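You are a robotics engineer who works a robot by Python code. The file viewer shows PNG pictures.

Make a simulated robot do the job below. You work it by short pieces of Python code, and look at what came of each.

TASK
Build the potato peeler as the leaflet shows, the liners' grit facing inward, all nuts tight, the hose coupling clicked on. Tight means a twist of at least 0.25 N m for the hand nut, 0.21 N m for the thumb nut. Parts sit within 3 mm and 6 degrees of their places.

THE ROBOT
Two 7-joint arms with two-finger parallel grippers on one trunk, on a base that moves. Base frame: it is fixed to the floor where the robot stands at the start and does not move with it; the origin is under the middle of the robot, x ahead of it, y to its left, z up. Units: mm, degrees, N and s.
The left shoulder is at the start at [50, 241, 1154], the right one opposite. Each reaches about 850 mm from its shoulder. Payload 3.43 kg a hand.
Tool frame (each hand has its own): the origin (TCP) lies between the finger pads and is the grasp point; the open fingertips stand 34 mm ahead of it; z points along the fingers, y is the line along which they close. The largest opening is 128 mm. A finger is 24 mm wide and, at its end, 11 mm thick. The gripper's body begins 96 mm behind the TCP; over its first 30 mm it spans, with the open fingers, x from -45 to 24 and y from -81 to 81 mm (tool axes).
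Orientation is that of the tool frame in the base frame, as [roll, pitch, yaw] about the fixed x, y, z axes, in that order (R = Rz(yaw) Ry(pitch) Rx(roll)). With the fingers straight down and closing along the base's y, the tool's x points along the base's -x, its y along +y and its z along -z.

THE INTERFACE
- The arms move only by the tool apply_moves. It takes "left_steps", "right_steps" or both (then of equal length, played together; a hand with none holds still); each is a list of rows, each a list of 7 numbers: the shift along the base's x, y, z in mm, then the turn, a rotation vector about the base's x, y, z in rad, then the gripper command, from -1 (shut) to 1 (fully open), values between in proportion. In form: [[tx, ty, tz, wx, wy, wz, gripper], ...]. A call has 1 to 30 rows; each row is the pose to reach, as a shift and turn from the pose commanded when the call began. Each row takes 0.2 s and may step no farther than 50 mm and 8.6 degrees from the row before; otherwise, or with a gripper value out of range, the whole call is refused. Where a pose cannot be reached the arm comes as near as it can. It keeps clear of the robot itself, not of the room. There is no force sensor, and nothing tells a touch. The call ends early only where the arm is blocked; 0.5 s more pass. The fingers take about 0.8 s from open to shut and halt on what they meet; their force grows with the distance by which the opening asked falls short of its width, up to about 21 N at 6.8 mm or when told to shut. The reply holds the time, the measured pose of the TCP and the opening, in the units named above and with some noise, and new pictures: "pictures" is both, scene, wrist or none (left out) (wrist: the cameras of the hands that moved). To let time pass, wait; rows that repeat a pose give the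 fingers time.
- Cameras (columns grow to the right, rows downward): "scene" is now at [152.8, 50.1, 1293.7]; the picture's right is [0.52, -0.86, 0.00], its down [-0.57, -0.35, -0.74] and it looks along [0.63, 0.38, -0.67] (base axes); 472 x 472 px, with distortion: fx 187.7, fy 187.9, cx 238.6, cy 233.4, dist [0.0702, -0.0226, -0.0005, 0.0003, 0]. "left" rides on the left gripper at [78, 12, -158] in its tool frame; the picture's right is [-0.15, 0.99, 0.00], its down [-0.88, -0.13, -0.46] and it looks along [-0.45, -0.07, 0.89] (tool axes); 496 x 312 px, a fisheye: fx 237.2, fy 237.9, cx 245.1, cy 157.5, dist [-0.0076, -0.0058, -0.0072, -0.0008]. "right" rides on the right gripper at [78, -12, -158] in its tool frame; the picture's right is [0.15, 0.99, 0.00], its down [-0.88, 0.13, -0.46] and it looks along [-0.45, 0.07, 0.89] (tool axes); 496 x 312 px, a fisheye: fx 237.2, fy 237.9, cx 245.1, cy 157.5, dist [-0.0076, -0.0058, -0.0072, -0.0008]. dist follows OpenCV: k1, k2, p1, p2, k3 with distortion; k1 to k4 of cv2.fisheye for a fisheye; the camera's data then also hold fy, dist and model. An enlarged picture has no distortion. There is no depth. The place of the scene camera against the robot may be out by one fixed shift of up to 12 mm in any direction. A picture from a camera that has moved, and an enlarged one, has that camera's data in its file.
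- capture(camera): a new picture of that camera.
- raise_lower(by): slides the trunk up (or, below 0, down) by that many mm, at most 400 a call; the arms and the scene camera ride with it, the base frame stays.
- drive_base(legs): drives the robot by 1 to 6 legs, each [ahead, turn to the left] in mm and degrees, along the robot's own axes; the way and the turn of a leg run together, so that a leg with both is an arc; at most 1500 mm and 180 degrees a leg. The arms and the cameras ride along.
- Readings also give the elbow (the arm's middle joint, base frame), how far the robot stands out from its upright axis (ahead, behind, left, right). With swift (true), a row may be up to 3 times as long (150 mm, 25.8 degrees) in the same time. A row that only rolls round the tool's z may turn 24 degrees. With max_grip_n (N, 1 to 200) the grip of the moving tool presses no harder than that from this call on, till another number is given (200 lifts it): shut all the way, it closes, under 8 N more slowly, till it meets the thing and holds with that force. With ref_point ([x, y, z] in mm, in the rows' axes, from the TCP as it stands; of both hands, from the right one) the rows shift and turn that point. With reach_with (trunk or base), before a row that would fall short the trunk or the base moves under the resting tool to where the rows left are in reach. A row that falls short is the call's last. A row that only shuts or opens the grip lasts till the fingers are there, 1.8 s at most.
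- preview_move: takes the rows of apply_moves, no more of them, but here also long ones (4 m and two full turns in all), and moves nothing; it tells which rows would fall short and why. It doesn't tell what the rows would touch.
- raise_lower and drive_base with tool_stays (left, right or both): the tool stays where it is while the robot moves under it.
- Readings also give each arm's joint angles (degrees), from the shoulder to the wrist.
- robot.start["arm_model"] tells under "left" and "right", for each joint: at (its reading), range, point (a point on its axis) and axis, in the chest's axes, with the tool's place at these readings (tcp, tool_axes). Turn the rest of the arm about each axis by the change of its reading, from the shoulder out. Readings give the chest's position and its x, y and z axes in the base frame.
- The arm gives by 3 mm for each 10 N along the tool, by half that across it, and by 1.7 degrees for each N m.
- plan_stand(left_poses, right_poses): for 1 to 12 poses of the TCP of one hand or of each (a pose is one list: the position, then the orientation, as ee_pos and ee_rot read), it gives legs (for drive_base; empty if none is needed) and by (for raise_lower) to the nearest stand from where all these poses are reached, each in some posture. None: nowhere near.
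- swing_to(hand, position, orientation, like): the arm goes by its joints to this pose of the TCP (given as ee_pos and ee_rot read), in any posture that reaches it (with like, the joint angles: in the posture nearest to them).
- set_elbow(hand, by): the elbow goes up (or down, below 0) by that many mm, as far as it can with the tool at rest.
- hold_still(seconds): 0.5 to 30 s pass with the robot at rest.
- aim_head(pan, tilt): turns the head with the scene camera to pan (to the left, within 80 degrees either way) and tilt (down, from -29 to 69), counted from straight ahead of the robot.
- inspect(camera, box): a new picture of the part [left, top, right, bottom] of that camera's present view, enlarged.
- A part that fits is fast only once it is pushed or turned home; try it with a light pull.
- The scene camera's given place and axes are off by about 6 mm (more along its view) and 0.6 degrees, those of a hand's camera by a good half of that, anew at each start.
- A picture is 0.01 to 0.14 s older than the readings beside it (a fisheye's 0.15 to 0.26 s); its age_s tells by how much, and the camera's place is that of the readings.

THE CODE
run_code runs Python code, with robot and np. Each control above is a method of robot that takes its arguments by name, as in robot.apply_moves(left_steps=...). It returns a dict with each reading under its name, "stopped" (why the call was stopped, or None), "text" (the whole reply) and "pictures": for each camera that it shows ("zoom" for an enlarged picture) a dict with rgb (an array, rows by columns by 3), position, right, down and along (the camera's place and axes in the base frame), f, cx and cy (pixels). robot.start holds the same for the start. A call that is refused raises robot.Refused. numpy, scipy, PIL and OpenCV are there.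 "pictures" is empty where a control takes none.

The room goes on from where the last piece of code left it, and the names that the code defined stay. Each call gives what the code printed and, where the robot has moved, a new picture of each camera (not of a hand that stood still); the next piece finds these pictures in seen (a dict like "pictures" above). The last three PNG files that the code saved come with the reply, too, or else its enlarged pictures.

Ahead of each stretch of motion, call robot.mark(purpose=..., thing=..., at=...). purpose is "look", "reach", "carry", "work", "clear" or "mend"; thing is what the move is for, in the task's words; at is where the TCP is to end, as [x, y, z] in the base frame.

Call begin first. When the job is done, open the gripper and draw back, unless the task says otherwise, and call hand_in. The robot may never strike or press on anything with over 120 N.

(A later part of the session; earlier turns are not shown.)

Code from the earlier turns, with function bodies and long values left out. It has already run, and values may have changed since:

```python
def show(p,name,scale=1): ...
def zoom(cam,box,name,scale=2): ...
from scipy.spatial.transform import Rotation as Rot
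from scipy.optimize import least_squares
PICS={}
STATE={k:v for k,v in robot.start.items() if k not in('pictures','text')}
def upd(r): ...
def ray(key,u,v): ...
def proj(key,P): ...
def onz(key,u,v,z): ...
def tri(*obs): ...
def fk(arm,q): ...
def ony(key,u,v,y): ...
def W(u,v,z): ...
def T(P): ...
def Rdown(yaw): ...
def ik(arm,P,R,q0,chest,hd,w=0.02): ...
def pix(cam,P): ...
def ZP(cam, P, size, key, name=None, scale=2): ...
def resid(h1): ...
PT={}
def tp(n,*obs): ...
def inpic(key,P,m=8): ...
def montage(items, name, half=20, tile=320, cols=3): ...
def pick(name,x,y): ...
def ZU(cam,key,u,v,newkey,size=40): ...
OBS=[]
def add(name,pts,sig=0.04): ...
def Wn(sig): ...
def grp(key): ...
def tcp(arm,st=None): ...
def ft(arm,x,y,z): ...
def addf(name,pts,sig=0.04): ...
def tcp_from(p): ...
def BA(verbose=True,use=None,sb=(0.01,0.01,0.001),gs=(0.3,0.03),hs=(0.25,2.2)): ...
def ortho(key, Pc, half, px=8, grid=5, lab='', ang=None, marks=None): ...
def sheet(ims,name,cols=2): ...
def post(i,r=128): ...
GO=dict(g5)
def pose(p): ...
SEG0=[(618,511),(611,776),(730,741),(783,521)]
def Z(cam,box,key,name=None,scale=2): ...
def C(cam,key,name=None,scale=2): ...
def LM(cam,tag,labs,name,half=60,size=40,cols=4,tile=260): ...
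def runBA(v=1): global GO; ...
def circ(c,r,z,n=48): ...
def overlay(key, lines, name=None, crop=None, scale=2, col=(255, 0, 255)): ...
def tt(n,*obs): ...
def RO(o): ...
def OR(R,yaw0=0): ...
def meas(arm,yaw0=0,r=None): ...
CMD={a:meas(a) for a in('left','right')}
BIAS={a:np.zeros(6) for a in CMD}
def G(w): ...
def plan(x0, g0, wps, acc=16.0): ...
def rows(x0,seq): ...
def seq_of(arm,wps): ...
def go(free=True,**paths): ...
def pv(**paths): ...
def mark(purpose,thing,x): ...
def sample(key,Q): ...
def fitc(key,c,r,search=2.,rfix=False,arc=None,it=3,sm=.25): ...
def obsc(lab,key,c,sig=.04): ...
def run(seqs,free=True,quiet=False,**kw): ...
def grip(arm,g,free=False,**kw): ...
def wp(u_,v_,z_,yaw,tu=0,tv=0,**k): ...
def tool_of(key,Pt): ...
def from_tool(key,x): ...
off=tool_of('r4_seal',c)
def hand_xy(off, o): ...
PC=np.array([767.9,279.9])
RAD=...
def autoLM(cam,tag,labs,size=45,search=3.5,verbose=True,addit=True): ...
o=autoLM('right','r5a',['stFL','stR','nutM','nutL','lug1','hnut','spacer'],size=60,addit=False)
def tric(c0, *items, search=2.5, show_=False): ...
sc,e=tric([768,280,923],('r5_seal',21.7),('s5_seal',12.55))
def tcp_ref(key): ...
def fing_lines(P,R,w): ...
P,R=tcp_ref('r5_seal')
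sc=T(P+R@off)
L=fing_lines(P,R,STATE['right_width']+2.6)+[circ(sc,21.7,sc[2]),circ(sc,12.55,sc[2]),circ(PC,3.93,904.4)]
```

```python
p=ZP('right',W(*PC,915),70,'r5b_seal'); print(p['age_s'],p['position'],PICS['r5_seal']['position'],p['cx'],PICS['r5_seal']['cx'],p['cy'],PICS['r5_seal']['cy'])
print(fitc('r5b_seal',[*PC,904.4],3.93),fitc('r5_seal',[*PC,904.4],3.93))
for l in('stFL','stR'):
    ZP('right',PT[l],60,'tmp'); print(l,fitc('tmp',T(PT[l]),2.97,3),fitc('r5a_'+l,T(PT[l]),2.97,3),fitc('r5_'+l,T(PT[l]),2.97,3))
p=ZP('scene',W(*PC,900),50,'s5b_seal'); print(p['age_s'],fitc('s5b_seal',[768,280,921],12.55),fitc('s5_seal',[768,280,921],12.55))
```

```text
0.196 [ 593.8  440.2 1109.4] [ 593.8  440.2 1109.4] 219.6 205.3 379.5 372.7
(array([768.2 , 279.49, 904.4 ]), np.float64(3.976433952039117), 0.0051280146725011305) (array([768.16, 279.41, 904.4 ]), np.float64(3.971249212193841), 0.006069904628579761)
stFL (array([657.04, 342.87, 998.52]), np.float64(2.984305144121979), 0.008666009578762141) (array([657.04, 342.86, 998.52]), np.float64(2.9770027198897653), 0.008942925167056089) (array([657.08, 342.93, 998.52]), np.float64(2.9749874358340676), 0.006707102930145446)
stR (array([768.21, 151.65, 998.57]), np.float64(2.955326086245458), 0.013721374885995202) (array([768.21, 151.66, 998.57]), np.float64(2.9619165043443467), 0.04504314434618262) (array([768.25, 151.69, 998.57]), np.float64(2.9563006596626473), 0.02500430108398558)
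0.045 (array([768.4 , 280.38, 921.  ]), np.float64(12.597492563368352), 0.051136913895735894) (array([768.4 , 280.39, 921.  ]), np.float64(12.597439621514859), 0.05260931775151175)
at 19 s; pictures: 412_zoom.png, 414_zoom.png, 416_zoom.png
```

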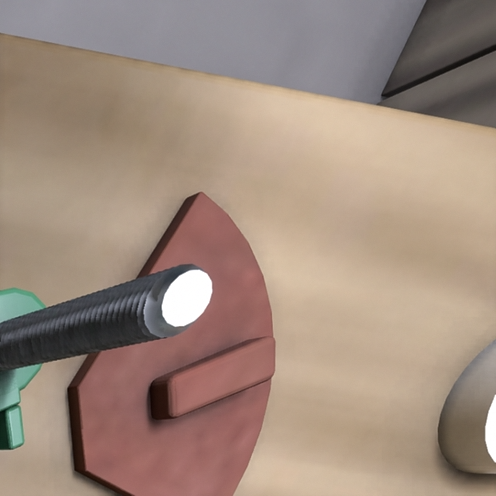

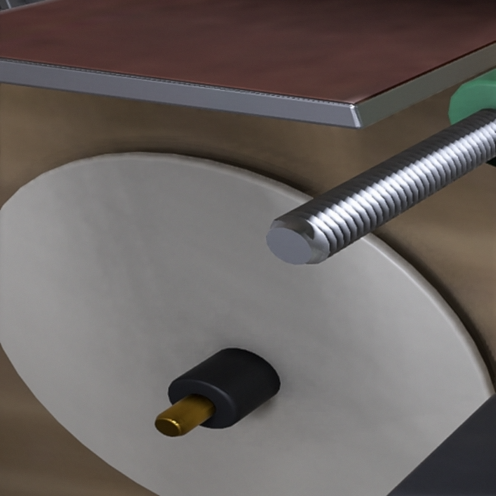

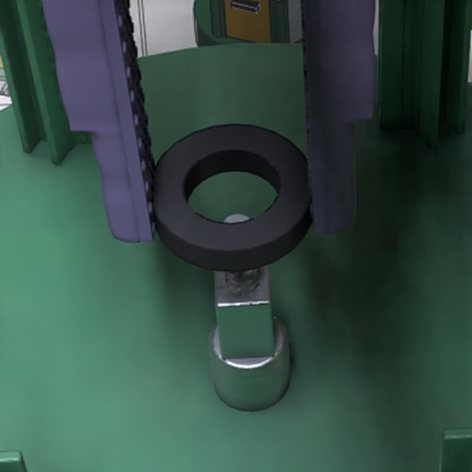

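```python
def rel(arm,du=0,dv=0,dz=0,dyaw=0,**k):
    return dict(x=CMD[arm]+BIAS[arm]+np.array([du,dv,dz,dyaw,0,0]),**k)
def go(free=True,settle=0,**paths):
    kw={k:paths.pop(k) for k in list(paths) if k not in('left','right')}
    seqs={a:seq_of(a,w) for a,w in paths.items()}
    return run({a:s+[s[-1]]*settle for a,s in seqs.items()},free,**kw)
x=CMD['right']+BIAS['right']; print(x)
mark('carry','seal ring',[*PC,866])
dz=866.3-949.8
go(free=False,settle=1,right=[rel('right',-.15,-.5,-45,v=30,r=10),rel('right',-.15,-.5,dz,v=14)])
ZP('right',W(*PC,840),80,'r6_seal','a.png'); ZP('scene',W(*PC,850),50,'s6_seal','b.png')
c,r_,e=fitc('r6_seal',from_tool('r6_seal',off),21.7); print(c,r_,tool_of('r6_seal',c),off)
```

```text
[766.81 279.66 950.16  -0.02  -0.06  -0.07]
t=20.5 right n=7 at [767.75 279.49 867.13  -0.02  -0.22  -0.03] err [ 1.09  0.32  0.47 -0.   -0.16  0.04] w 40.5 q [88, 9, -97, 86, -91, 82, -104] chest z 1155.0
[769.06 279.21 838.82] 21.712391231806425 [-0.71 -0.02 28.35] [-0.78 -0.1  28.35]
at 20 s; pictures: scene, right, a.png, b.png
```

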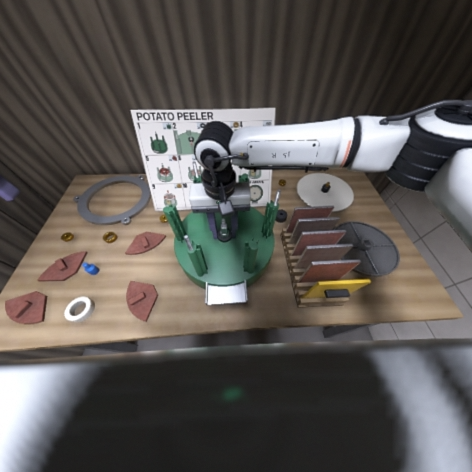

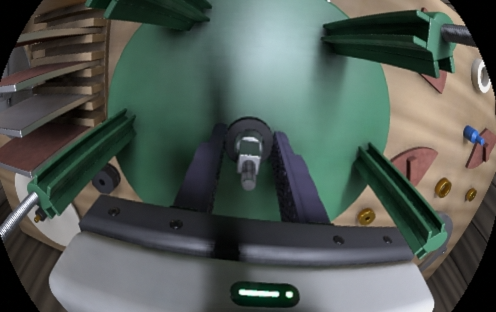

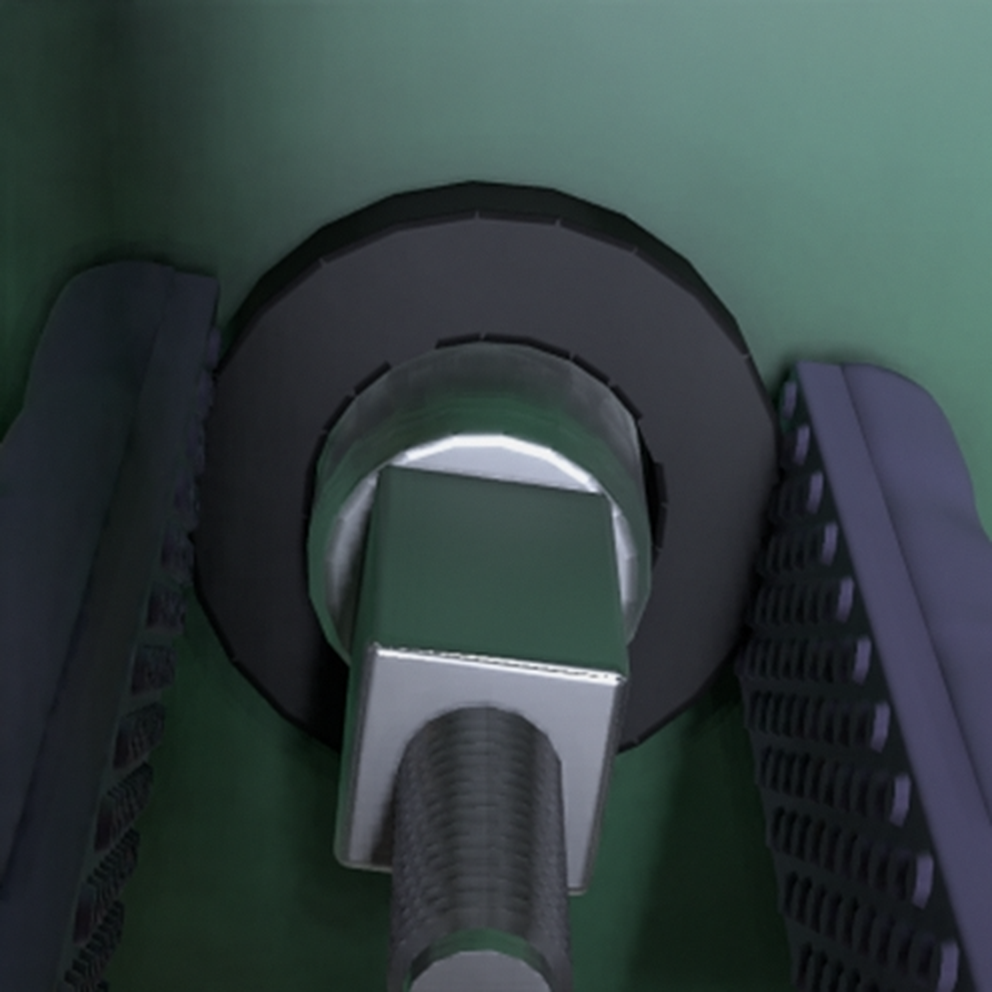

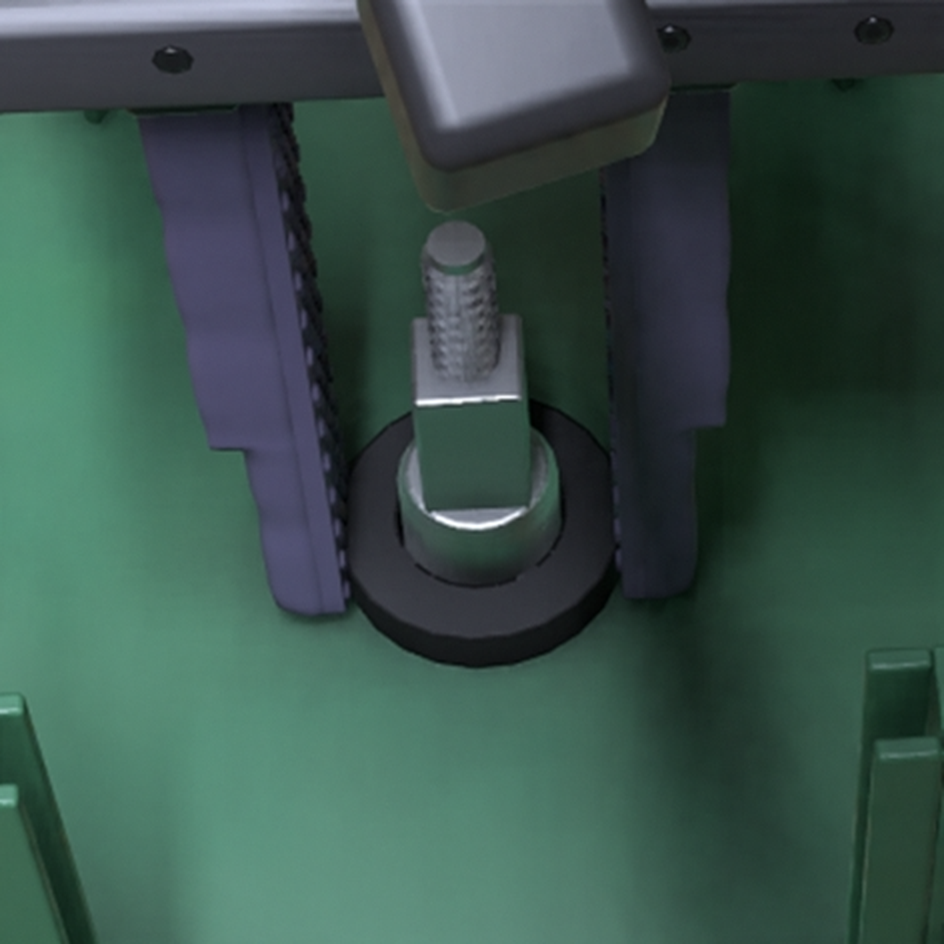

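```python
mark('clear','seal ring',[*PC,1050])
grip('right',G(58),quiet=True)
HUB=np.array([746.,-151.4,791.])
mark('reach','disc',[HUB[0],HUB[1],860])
go(settle=1,right=[wp(767.8,279.5,1075,0,r=70),wp(748,-150,1030,0,r=90),wp(HUB[0],HUB[1],860,0)])
ZP('right',W(*HUB),60,'r7_hub'); ZP('right',W(*HUB),200,'r7_disc')
ortho('r7_hub',HUB,24,14).save('a.png')
ZP('scene',W(*PC,850),50,'s7_seal','b.png')
tt('leaflet TL',('s2',262,219),('s0',378,275)); tt('leaflet TR',('s2',551,216),('s0',543,290)); print(T(onz('s2',311,421,760)),T(onz('s2',539,411,760)))
def chest(): 
    ax=np.array(STATE['chest axes']); return np.array(STATE['chest position']),np.degrees(np.arctan2(ax[0][1],ax[0][0]))
ch,hd=chest(); q0=np.array(STATE['left_joint angles'])
for q1 in(60,75,90,105,120):
  for tg in([790,690,1050],):
    q,e=ik('left',W(*tg),RO([0,0,0]),[q1,55,-q1,90,105,-85,20],ch,hd,w=.02)
    path=np.array([T(ch+Rot.from_euler('z',hd,degrees=True).apply(fk('left',q0+(q-q0)*t)[0])) for t in np.linspace(0,1,21)])
    print(q,round(e,1),'elbow',fk('left',q)[2][3],'min',path.min(0),'max',path.max(0))
```

```text
t=25.8 right n=22 at [ 745.87 -150.1   860.22   -0.05   -0.23    0.01] err [-0.13  1.3   0.22 -0.05 -0.23  0.01] w 58.3 q [83, 73, -92, 99, -94, 81, -154] chest z 1155.5
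leaflet TL [1083.4   529.15 1024.92] [1.7, 1.7]
leaflet TR [1083.11  112.03 1027.61] [1.3, 1.3]
[941.66 531.9  760.  ] [944.44 111.43 760.  ]
[  88.36   63.53  -63.44   86.74   87.68 -115.     23.52] 0.0 elbow [204.43 510.6    4.45] min [687.66 690.   996.46] max [ 790.    798.94 1066.78]
[  95.2    64.72  -73.11   86.74   91.11 -111.68   23.56] 0.0 elbow [198.58 513.22  19.3 ] min [687.23 690.   993.  ] max [ 790.    797.81 1066.64]
[ 106.02   65.49  -87.95   86.74   95.9  -106.94   23.25] 0.0 elbow [190.98 514.84  41.12] min [686.41 690.   986.51] max [ 790.    795.45 1066.31]
[ 117.48   65.   -103.63   86.75  100.82 -102.02   22.51] 0.0 elbow [184.11 513.82  64.34] min [686.38 687.49 978.42] max [ 790.    792.7  1065.72]
[ 128.62   63.07 -119.36   86.75  106.17  -96.77   21.23] 0.0 elbow [178.03 509.59  89.58] min [687.21 675.63 968.57] max [ 790.    787.77 1064.72]
at 26 s; pictures: scene, right, a.png, b.png
```

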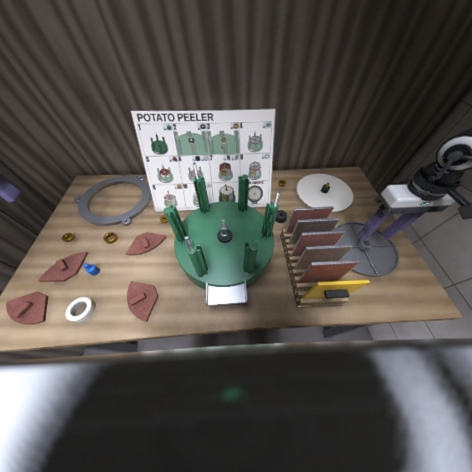

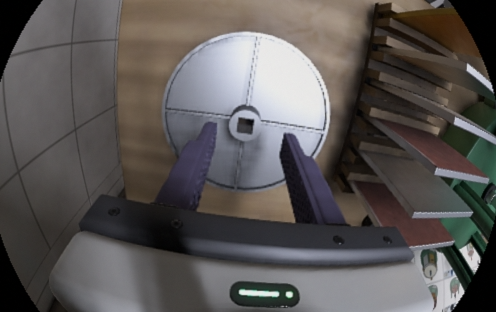

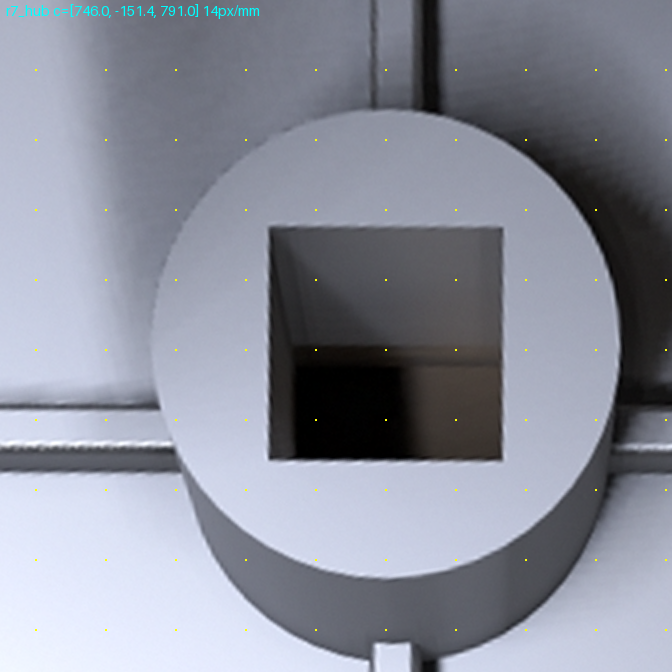

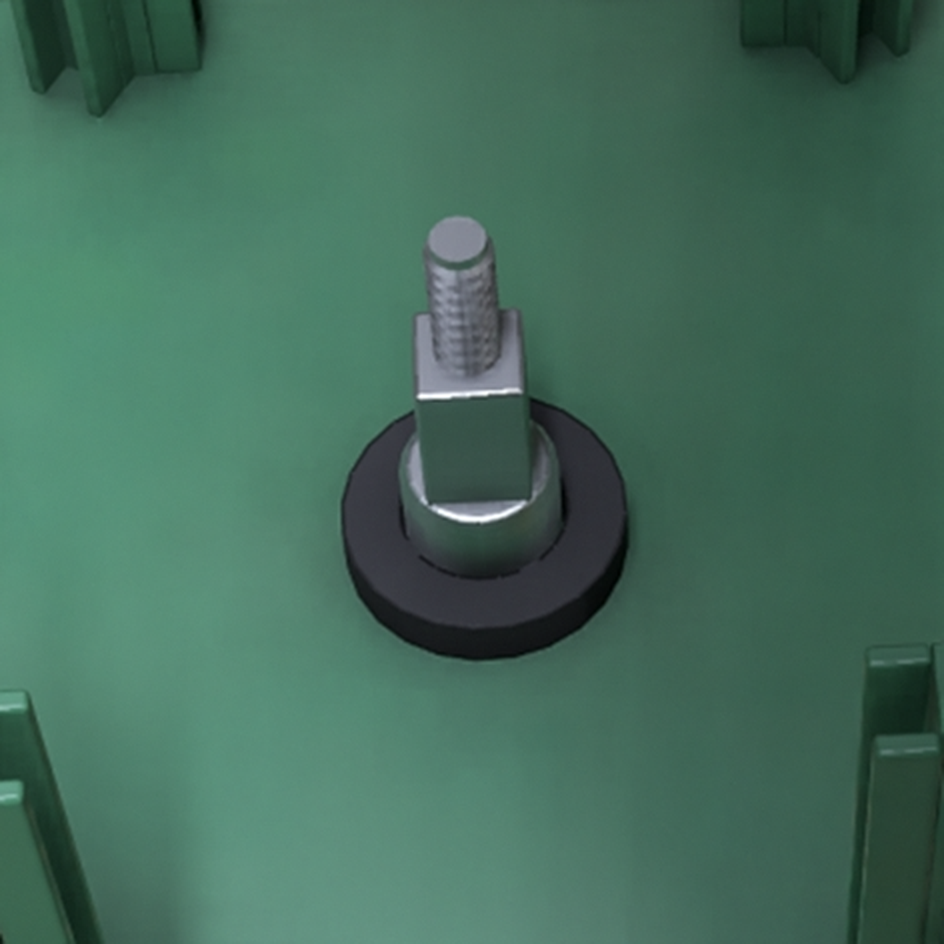

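```python
c,e=tric([746,-154.5,787.5],('r7_hub',17),('r2_rack',17),('s2_disc',17),search=2); print(c,e)
SP=T(PT['spacer'])
for q1 in(90,100,110,120):
    q,e=ik('left',W(SP[0],SP[1],900),RO([0,0,0]),[q1,55,-q1,90,105,-85,20],ch,hd,w=.02)
    path=np.array([T(ch+Rot.from_euler('z',hd,degrees=True).apply(fk('left',q0+(q-q0)*t)[0])) for t in np.linspace(0,1,21)])
    print(q,round(e,1),'elbow',fk('left',q)[2][3],'min',path.min(0),'max',path.max(0))
    if q1==100: ql=q
mark('reach','brass spacer',[SP[0],SP[1],900])
r=upd(robot.swing_to(hand='left',position=W(SP[0],SP[1],900).tolist(),orientation=Rot.from_matrix(RO([0,0,0])).as_euler('xyz',degrees=True).tolist(),like=ql.tolist())); print(r['text'])
CMD['left']=np.array([SP[0],SP[1],900,0,0,0.]); m=meas('left'); print(m); BIAS['left']=(m-CMD['left'])*.5
ZP('left',PT['spacer'],50,'l8_spacer'); print(fitc('l8_spacer',SP,17.6,3))
```

```text
r7_hub [ 746.64 -154.84  787.5 ] 16.99 0.002
   r2_rack [ 746.72 -155.37  787.5 ] 17.06 0.097
   s2_disc [ 747.19 -153.96  787.5 ] 17.02 0.101
[ 746.87 -154.69  787.52] [0.3, 0.6, 0.7]
[ 91.14  59.65 -95.13  86.08  90.87 -85.91  27.37] 0.0 elbow [223.86 498.53   1.59] min [697.99 648.08 879.05] max [ 826.58  796.85 1064.23]
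[  98.05   59.03 -105.02   86.08   94.73  -82.23   27.19] 0.0 elbow [225.14 496.93  19.44] min [698.01 647.4  875.38] max [ 826.58  793.82 1064.23]
[ 104.6    57.79 -114.62   86.08   98.72  -78.49   26.74] 0.0 elbow [226.94 493.68  37.37] min [698.07 641.43 871.11] max [ 826.58  789.68 1064.23]
[ 110.47   56.   -123.58   86.09  102.82  -74.78   26.02] 0.0 elbow [229.25 488.78  54.98] min [698.57 631.33 866.18] max [ 826.57  786.2  1064.23]
t: 30.2
left_ee_pos: [626.2, 844.0, 899.8]
left_ee_rot: [-179.7, 0.1, -164.7]
left_width: 127.8
left_joint angles: [95.4, 59.6, -101.4, 86.1, 93.4, -83.2, 27.0]
left_elbow: [331.0, 885.9, 1168.7]
right_ee_pos: [759.7, 51.4, 861.0]
right_ee_rot: [-179.8, -0.1, -164.8]
right_width: 58.3
right_joint angles: [84.7, 72.8, -94.3, 99.3, -93.2, 81.1, -154.1]
right_elbow: [524.0, -127.7, 1147.7]
trunk travel left (down, up): [-326.0, 76.0]
robot x, y, heading: [236.7, 346.8, 14.7]
stands out: [546.0, 280.0, 561.0, 591.0]
chest position: [236.6, 347.6, 1156.1]
chest axes: [[0.969, 0.247, 0.0001], [-0.247, 0.969, -0.0001], [-0.0001, 0.0, 1.0]]
head pan, tilt: [-3.0, 56.0]
[826.57 648.54 899.46  -0.09  -0.3   -0.07]
(array([824.43, 647.32, 772.51]), np.float64(17.220833271280036), 0.03211472479605332)
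at 30 s; pictures: scene, left, 438_zoom.png
```

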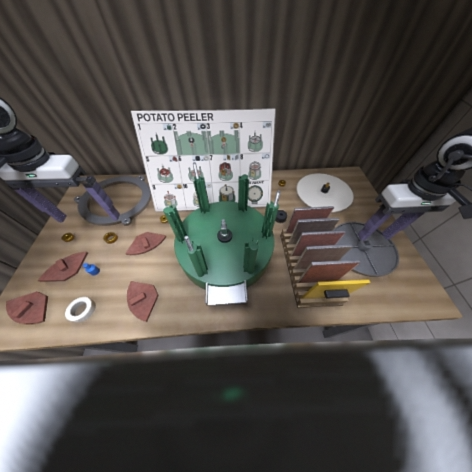

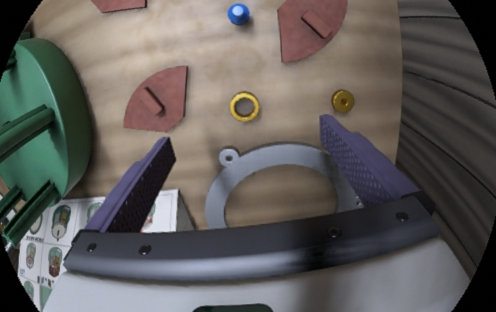

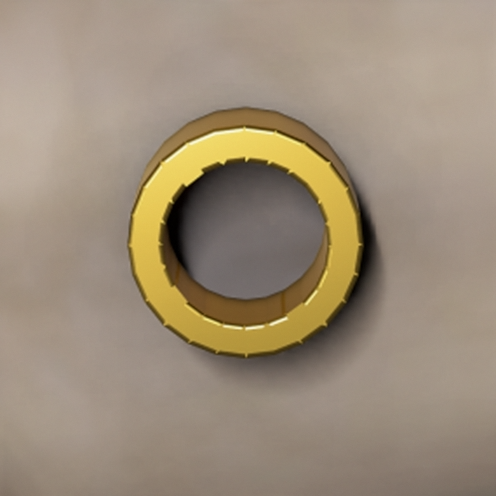

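```python
RAD.update(nutL=4.3,nutM=4.3,nutR=4.3,spacer=17.4)
autoLM('left','l8a',['spacer','nutL','lug1','blue'])
runBA(2); SP=T(PT['spacer']); print(SP,GO[('left',30.2)], T(PT['shaft']))
c,_,_=fitc('l8_spacer',SP,17.4,3); print(c)
mark('reach','brass spacer',[SP[0],SP[1],796])
go(left=[wp(SP[0]-.5,SP[1],796,0,g=G(58),v=32)])
grip('left',-1)
ZP('left',PT['spacer'],70,'l9_spacer'); c,r_,e=fitc('l9_spacer',SP,17.4,3); offL=tool_of('l9_spacer',c); print(c,r_,e,offL)
assert 29<STATE['left_width']<37
PC=T(PT['shaft'])[:2]; tg=PC-hand_xy(offL,[0,0,0])[:2]
mark('carry','brass spacer',[*tg,950])
go(settle=2,left=[wp(822,640,1040,0,r=120),wp(*tg,1070,0,r=70),wp(*tg,950,0,v=35)])
ZP('left',W(*PC,915),70,'l10_sp','a.png'); ZP('scene',W(*PC,900),50,'s10_sp','b.png')
```

```text
spacer [-2.15 -0.75] 17.22 0.043 
  nutL [-2.06 -1.87] 4.8 0.089 BAD
  lug1 [-3.07 -0.37] 5.02 0.041 
  blue [-1.15 -0.58] 5.16 0.041 BAD
cost 78.4 n 104 base [ 0. -0.] -0.0 finger [-0.25  0.64  0.03]
left [0.48 0.17 0.06] [-0.84  0.46  8.42] sd [0.14 0.09 0.05] [0.37 0.55 0.83]
right [ 0.43 -0.57 -0.04] [-1.67 -0.37 -4.52] sd [0.13 0.09 0.05] [0.37 0.52 0.88]
scene [ 0.41  0.2  -0.57] [  1.97  -0.33 -19.33] sd [0.11 0.1  0.08] [0.81 0.81 0.68]
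scene2 [ 0.42  0.16 -0.58] [  4.75  -0.92 -15.68] sd [0.14 0.1  0.08] [0.86 1.08 1.11]
worst [('seal', 's0disc', 1.9), ('seal', 's2_seal', 1.2), ('nip', 's0lid', 1.0), ('lug1', 'l8a_lug1', 1.0), ('nip', 'l2_nip', 0.9), ('stR', 'l1B', 0.9)] fing [0.54 0.25 0.15 0.8  2.24 0.96 1.25 0.43 0.43 0.48 0.54 1.   0.51 0.67]
[825.92 647.85 772.34] [ 0.   -0.    0.    0.87  0.7   0.92] [767.81 279.46 904.14]
[826.02 647.79 772.34]
t=31.9 left n=6 at [827.17 647.71 796.17  -0.13   0.19  -0.07] err [ 1.74 -0.14  0.17 -0.13  0.19 -0.07] w 58.2 q [83, 56, -103, 82, 89, -71, 27] chest z 1156.0
t=32.9 left n=1 at [827.02 647.7  796.08  -0.13   0.19  -0.07] err [ 0.73 -0.07 -0.01 -0.07  0.1  -0.04] w 32.6 q [83, 56, -103, 82, 89, -71, 27] chest z 1156.0
[827.77 648.13 772.34] 17.53742528674148 0.053814414830105906 [-0.22 -0.22 24.22]
t=37.2 left n=21 at [768.06 279.49 951.89  -0.03   0.07   0.06] err [ 0.47 -0.2   1.89 -0.03  0.07  0.06] w 32.6 q [101, 14, -98, 90, 101, -85, 76] chest z 1152.0
at 37 s; pictures: scene, left, a.png, b.png
```

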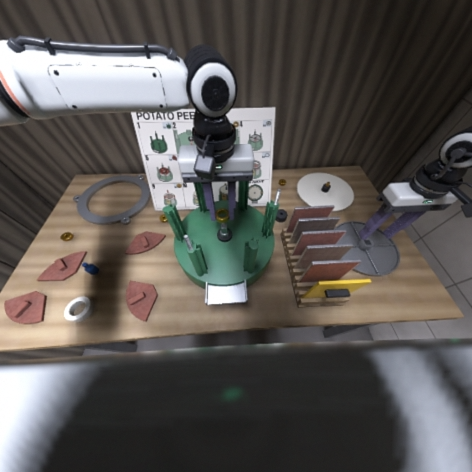

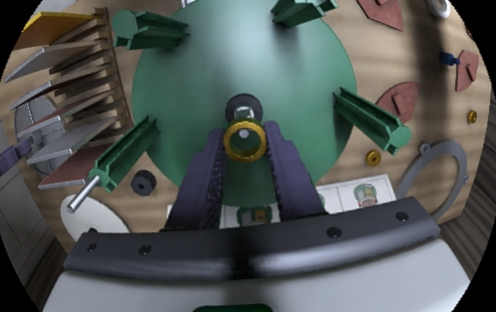

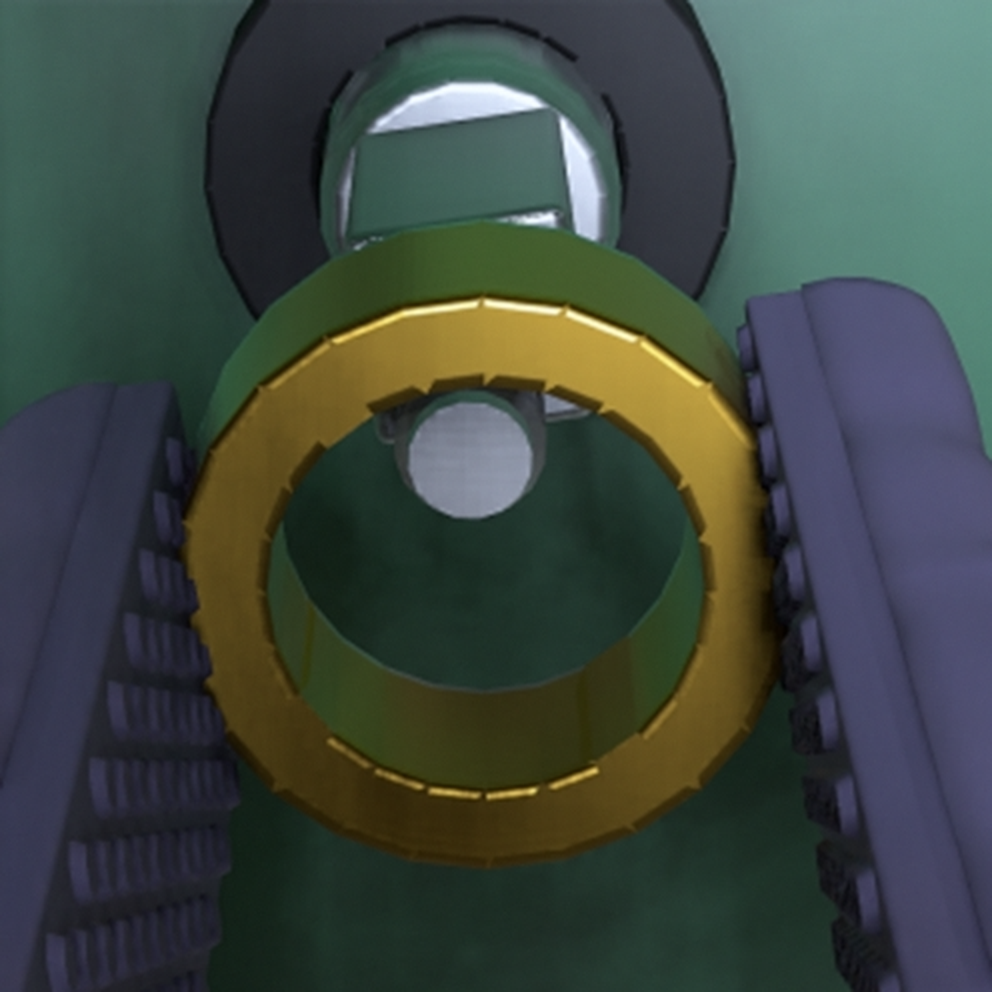

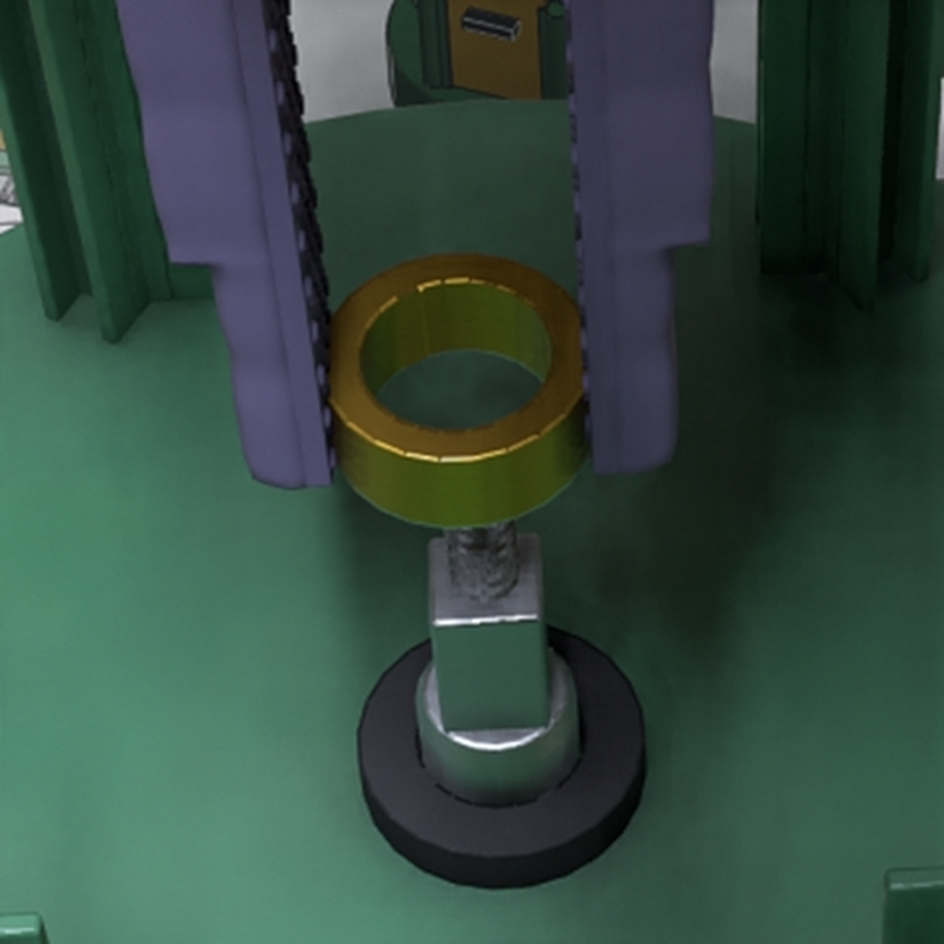

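```python
def register(cam,obs,sp=1.0,sr=0.08):
    # obs: (P world, key, u, v); refines the pose of this moment's pictures
    gk=grp(obs[0][1]); GO.pop(gk,None); D=[]
    for Pw,key,u,v in obs:
        c,d=ray(key,u,v); D.append((np.array(Pw),c,d))
    def f(x):
        Rg=Rot.from_rotvec(x[:3]).as_matrix(); res=[]
        for Pw,c,d in D:
            q=Pw-c-x[3:]; res+=list(np.cross(q,Rg@d)/np.hypot(.15,np.linalg.norm(q)*.0005))
        return np.r_[res,x[:3]*Wn(sr),x[3:]/sp]
    s=least_squares(f,np.zeros(6),x_scale=[.002]*3+[1]*3,loss='soft_l1'); GO[gk]=s.x
    print('  reg',gk,np.degrees(s.x[:3]),s.x[3:],'res',np.linalg.norm(s.fun[:-6].reshape(-1,3),axis=1))
def reg(cam,tag,labs,extra=(),**k):
    o=autoLM(cam,tag,labs,size=55,verbose=False,addit=False)+list(extra)
    print('  landmarks',[x[0] for x in o])
    if o: register(cam,[(PT[x[0]],x[1],x[2],x[3]) for x in o],**k)
    return o
def ftool(key,x):
    P,R=tcp_ref(key); return T(P+R@np.array(x,float))
def tool_of(key,Pt):
    P,R=tcp_ref(key); return R.T@(W(*Pt)-P)
o=reg('left','l10a',['shaft','stR','stFL','hnut']); OBS.extend(o)
o=reg('scene','s10a',['stFL','stR','stB'],sp=.5,sr=.04)
SH=T(PT['shaft'])
cs,_,_=fitc('l10_sp',SH,3.95); s0=ftool('l10_sp',offL); c,r_,e=fitc('l10_sp',s0,17.5); ci,ri,e=fitc('l10_sp',s0,12.7); print('wrist',cs,s0,c,r_,ci,ri,'tcp',ftool('l10_sp',[0,0,0]))
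c2,r2,e=fitc('s10_sp',s0,12.8); print('scene',c2,r2,e,fitc('s10_sp',[*PC,851.3],11.9,arc=[(110,250)]))
print(fitc('s10_sp',[*PC,837.5],21.7),fitc('l10_sp',[*PC,837.5],21.7,arc=[(60,130),(230,300)]))
```

```text
landmarks ['shaft', 'hnut']
  reg ('left', 37.2) [0.04 0.   0.07] [-0.99  0.93 -0.73] res [0.41 0.5 ]
  landmarks ['stFL', 'stR']
  reg ('scene2', 37.2) [-0. -0.  0.] [-0.   -0.02  0.03] res [0.11 0.15]
wrist [767.89 279.48 904.14] [767.39 280.34 926.63] [767.44 280.47 926.63] 17.502912941454866 [767.4  280.45 926.63] 13.097145328397145 tcp [767.17 280.53 950.85]
scene [767.78 280.85 926.63] 12.592907026122717 0.05253464267888079 (array([766.81, 279.82, 851.3 ]), np.float64(10.632780681049963), 0.04583390436433739)
(array([768.14, 279.66, 837.5 ]), np.float64(21.817950931957288), 0.05635986671116416) (array([767.98, 279.52, 837.5 ]), np.float64(21.96133037183197), 0.06576489110413658)
at 37 s; pictures: 470_zoom.png, 472_zoom.png, 474_zoom.png
```

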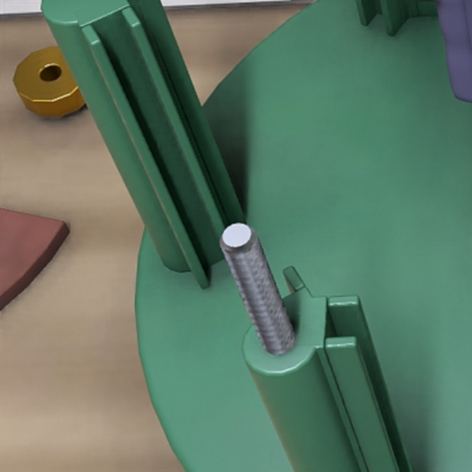

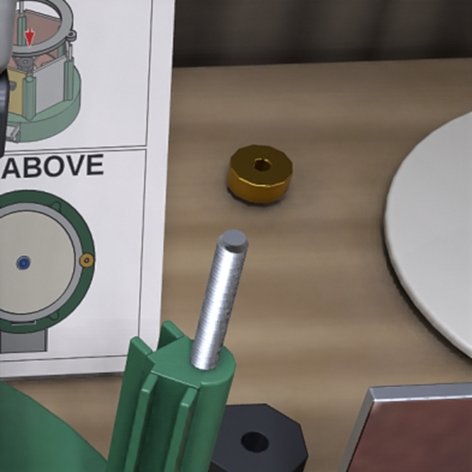

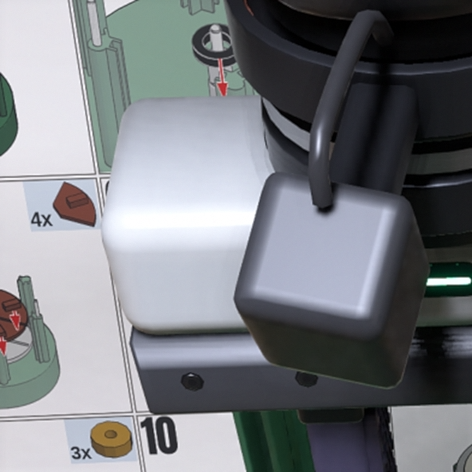

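```python
mark('carry','brass spacer',[*PC,875])
go(free=False,settle=1,left=[rel('left',.3,-1.05,-40,v=30,r=10),rel('left',.3,-1.05,-75.5,v=14)])
ZP('left',W(*PC,850),80,'l11_sp','a.png'); ZP('scene',W(*PC,850),50,'s11_sp','b.png')
c,r_,e=fitc('l11_sp',ftool('l11_sp',offL),17.5); print(c,r_,tool_of('l11_sp',c),offL)
print(fitc('s11_sp',[*PC,851],17.5,arc=[(90,270)]))
```

```text
t=38.6 left n=6 at [767.52 278.43 874.94   0.     0.2    0.01] err [-0.6  -0.11 -0.51  0.02  0.17 -0.02] w 32.6 q [94, 13, -103, 90, 94, -78, 77] chest z 1157.2
[767.89 277.93 850.55] 17.50804685961917 [-0.21 -0.13 24.22] [-0.22 -0.22 24.22]
(array([767.85, 279.29, 851.  ]), np.float64(17.790281624793753), 0.06091086024207379)
at 39 s; pictures: scene, left, a.png, b.png
```

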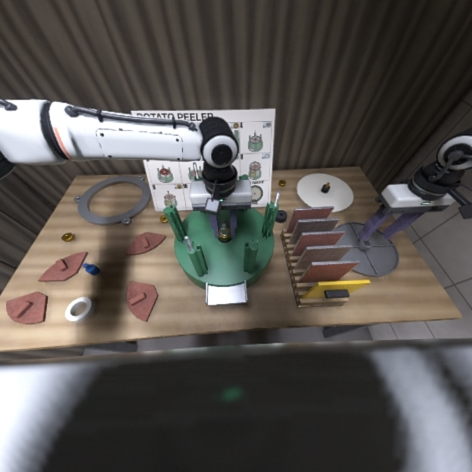

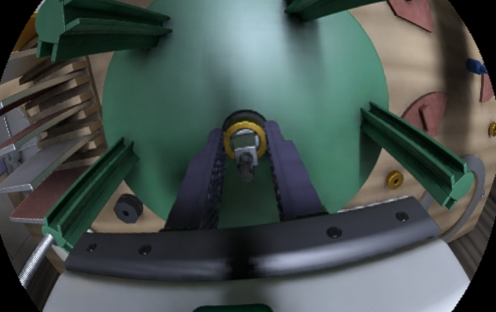

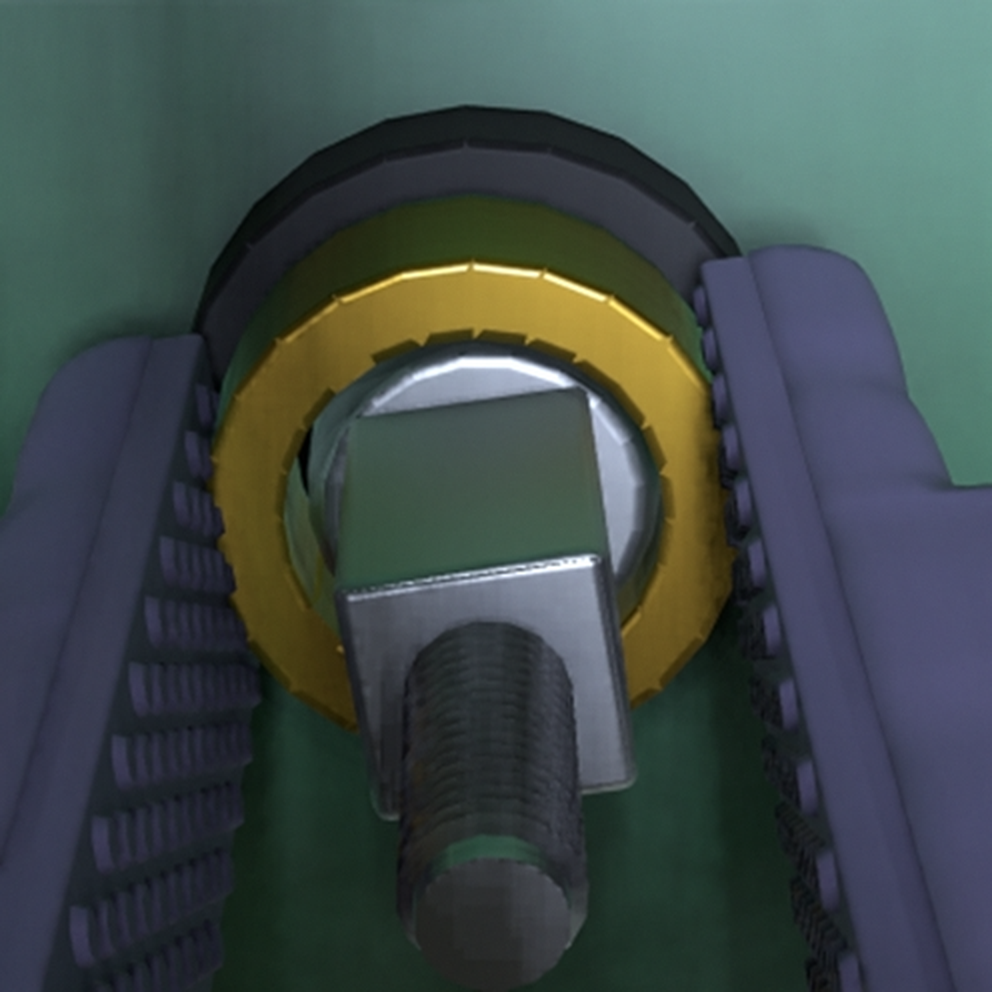

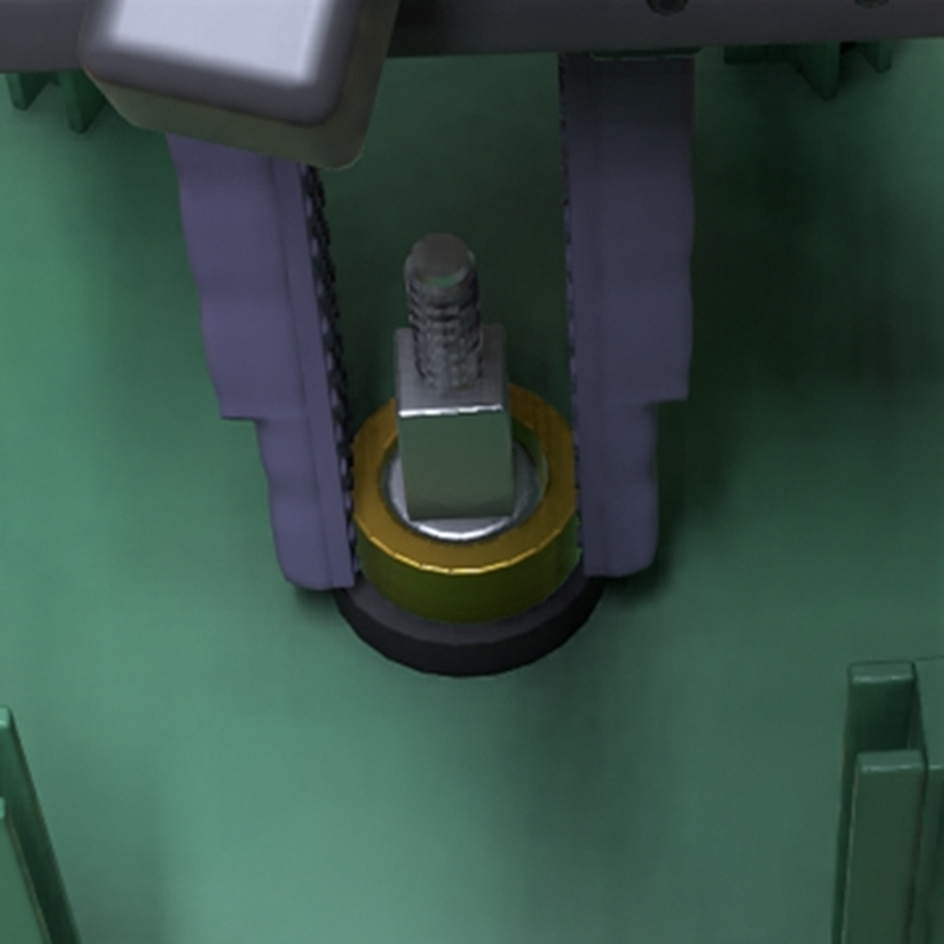

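```python
ims=[]
for i,s in enumerate(SEG0):
    ims.append(ortho(f'l1_seg{i}',[*s,766],75,3.3,grid=10))
sheet(ims,'a.png')
ims=[]
for i,s in enumerate(SEG0):
    ims.append(ortho(f's1_seg{i}',[*s,766],75,3.3,grid=10))
sheet(ims,'b.png')
overlay('s1_seg0',[], 'c.png')
```

```text
at 39 s; pictures: a.png, b.png, c.png
```

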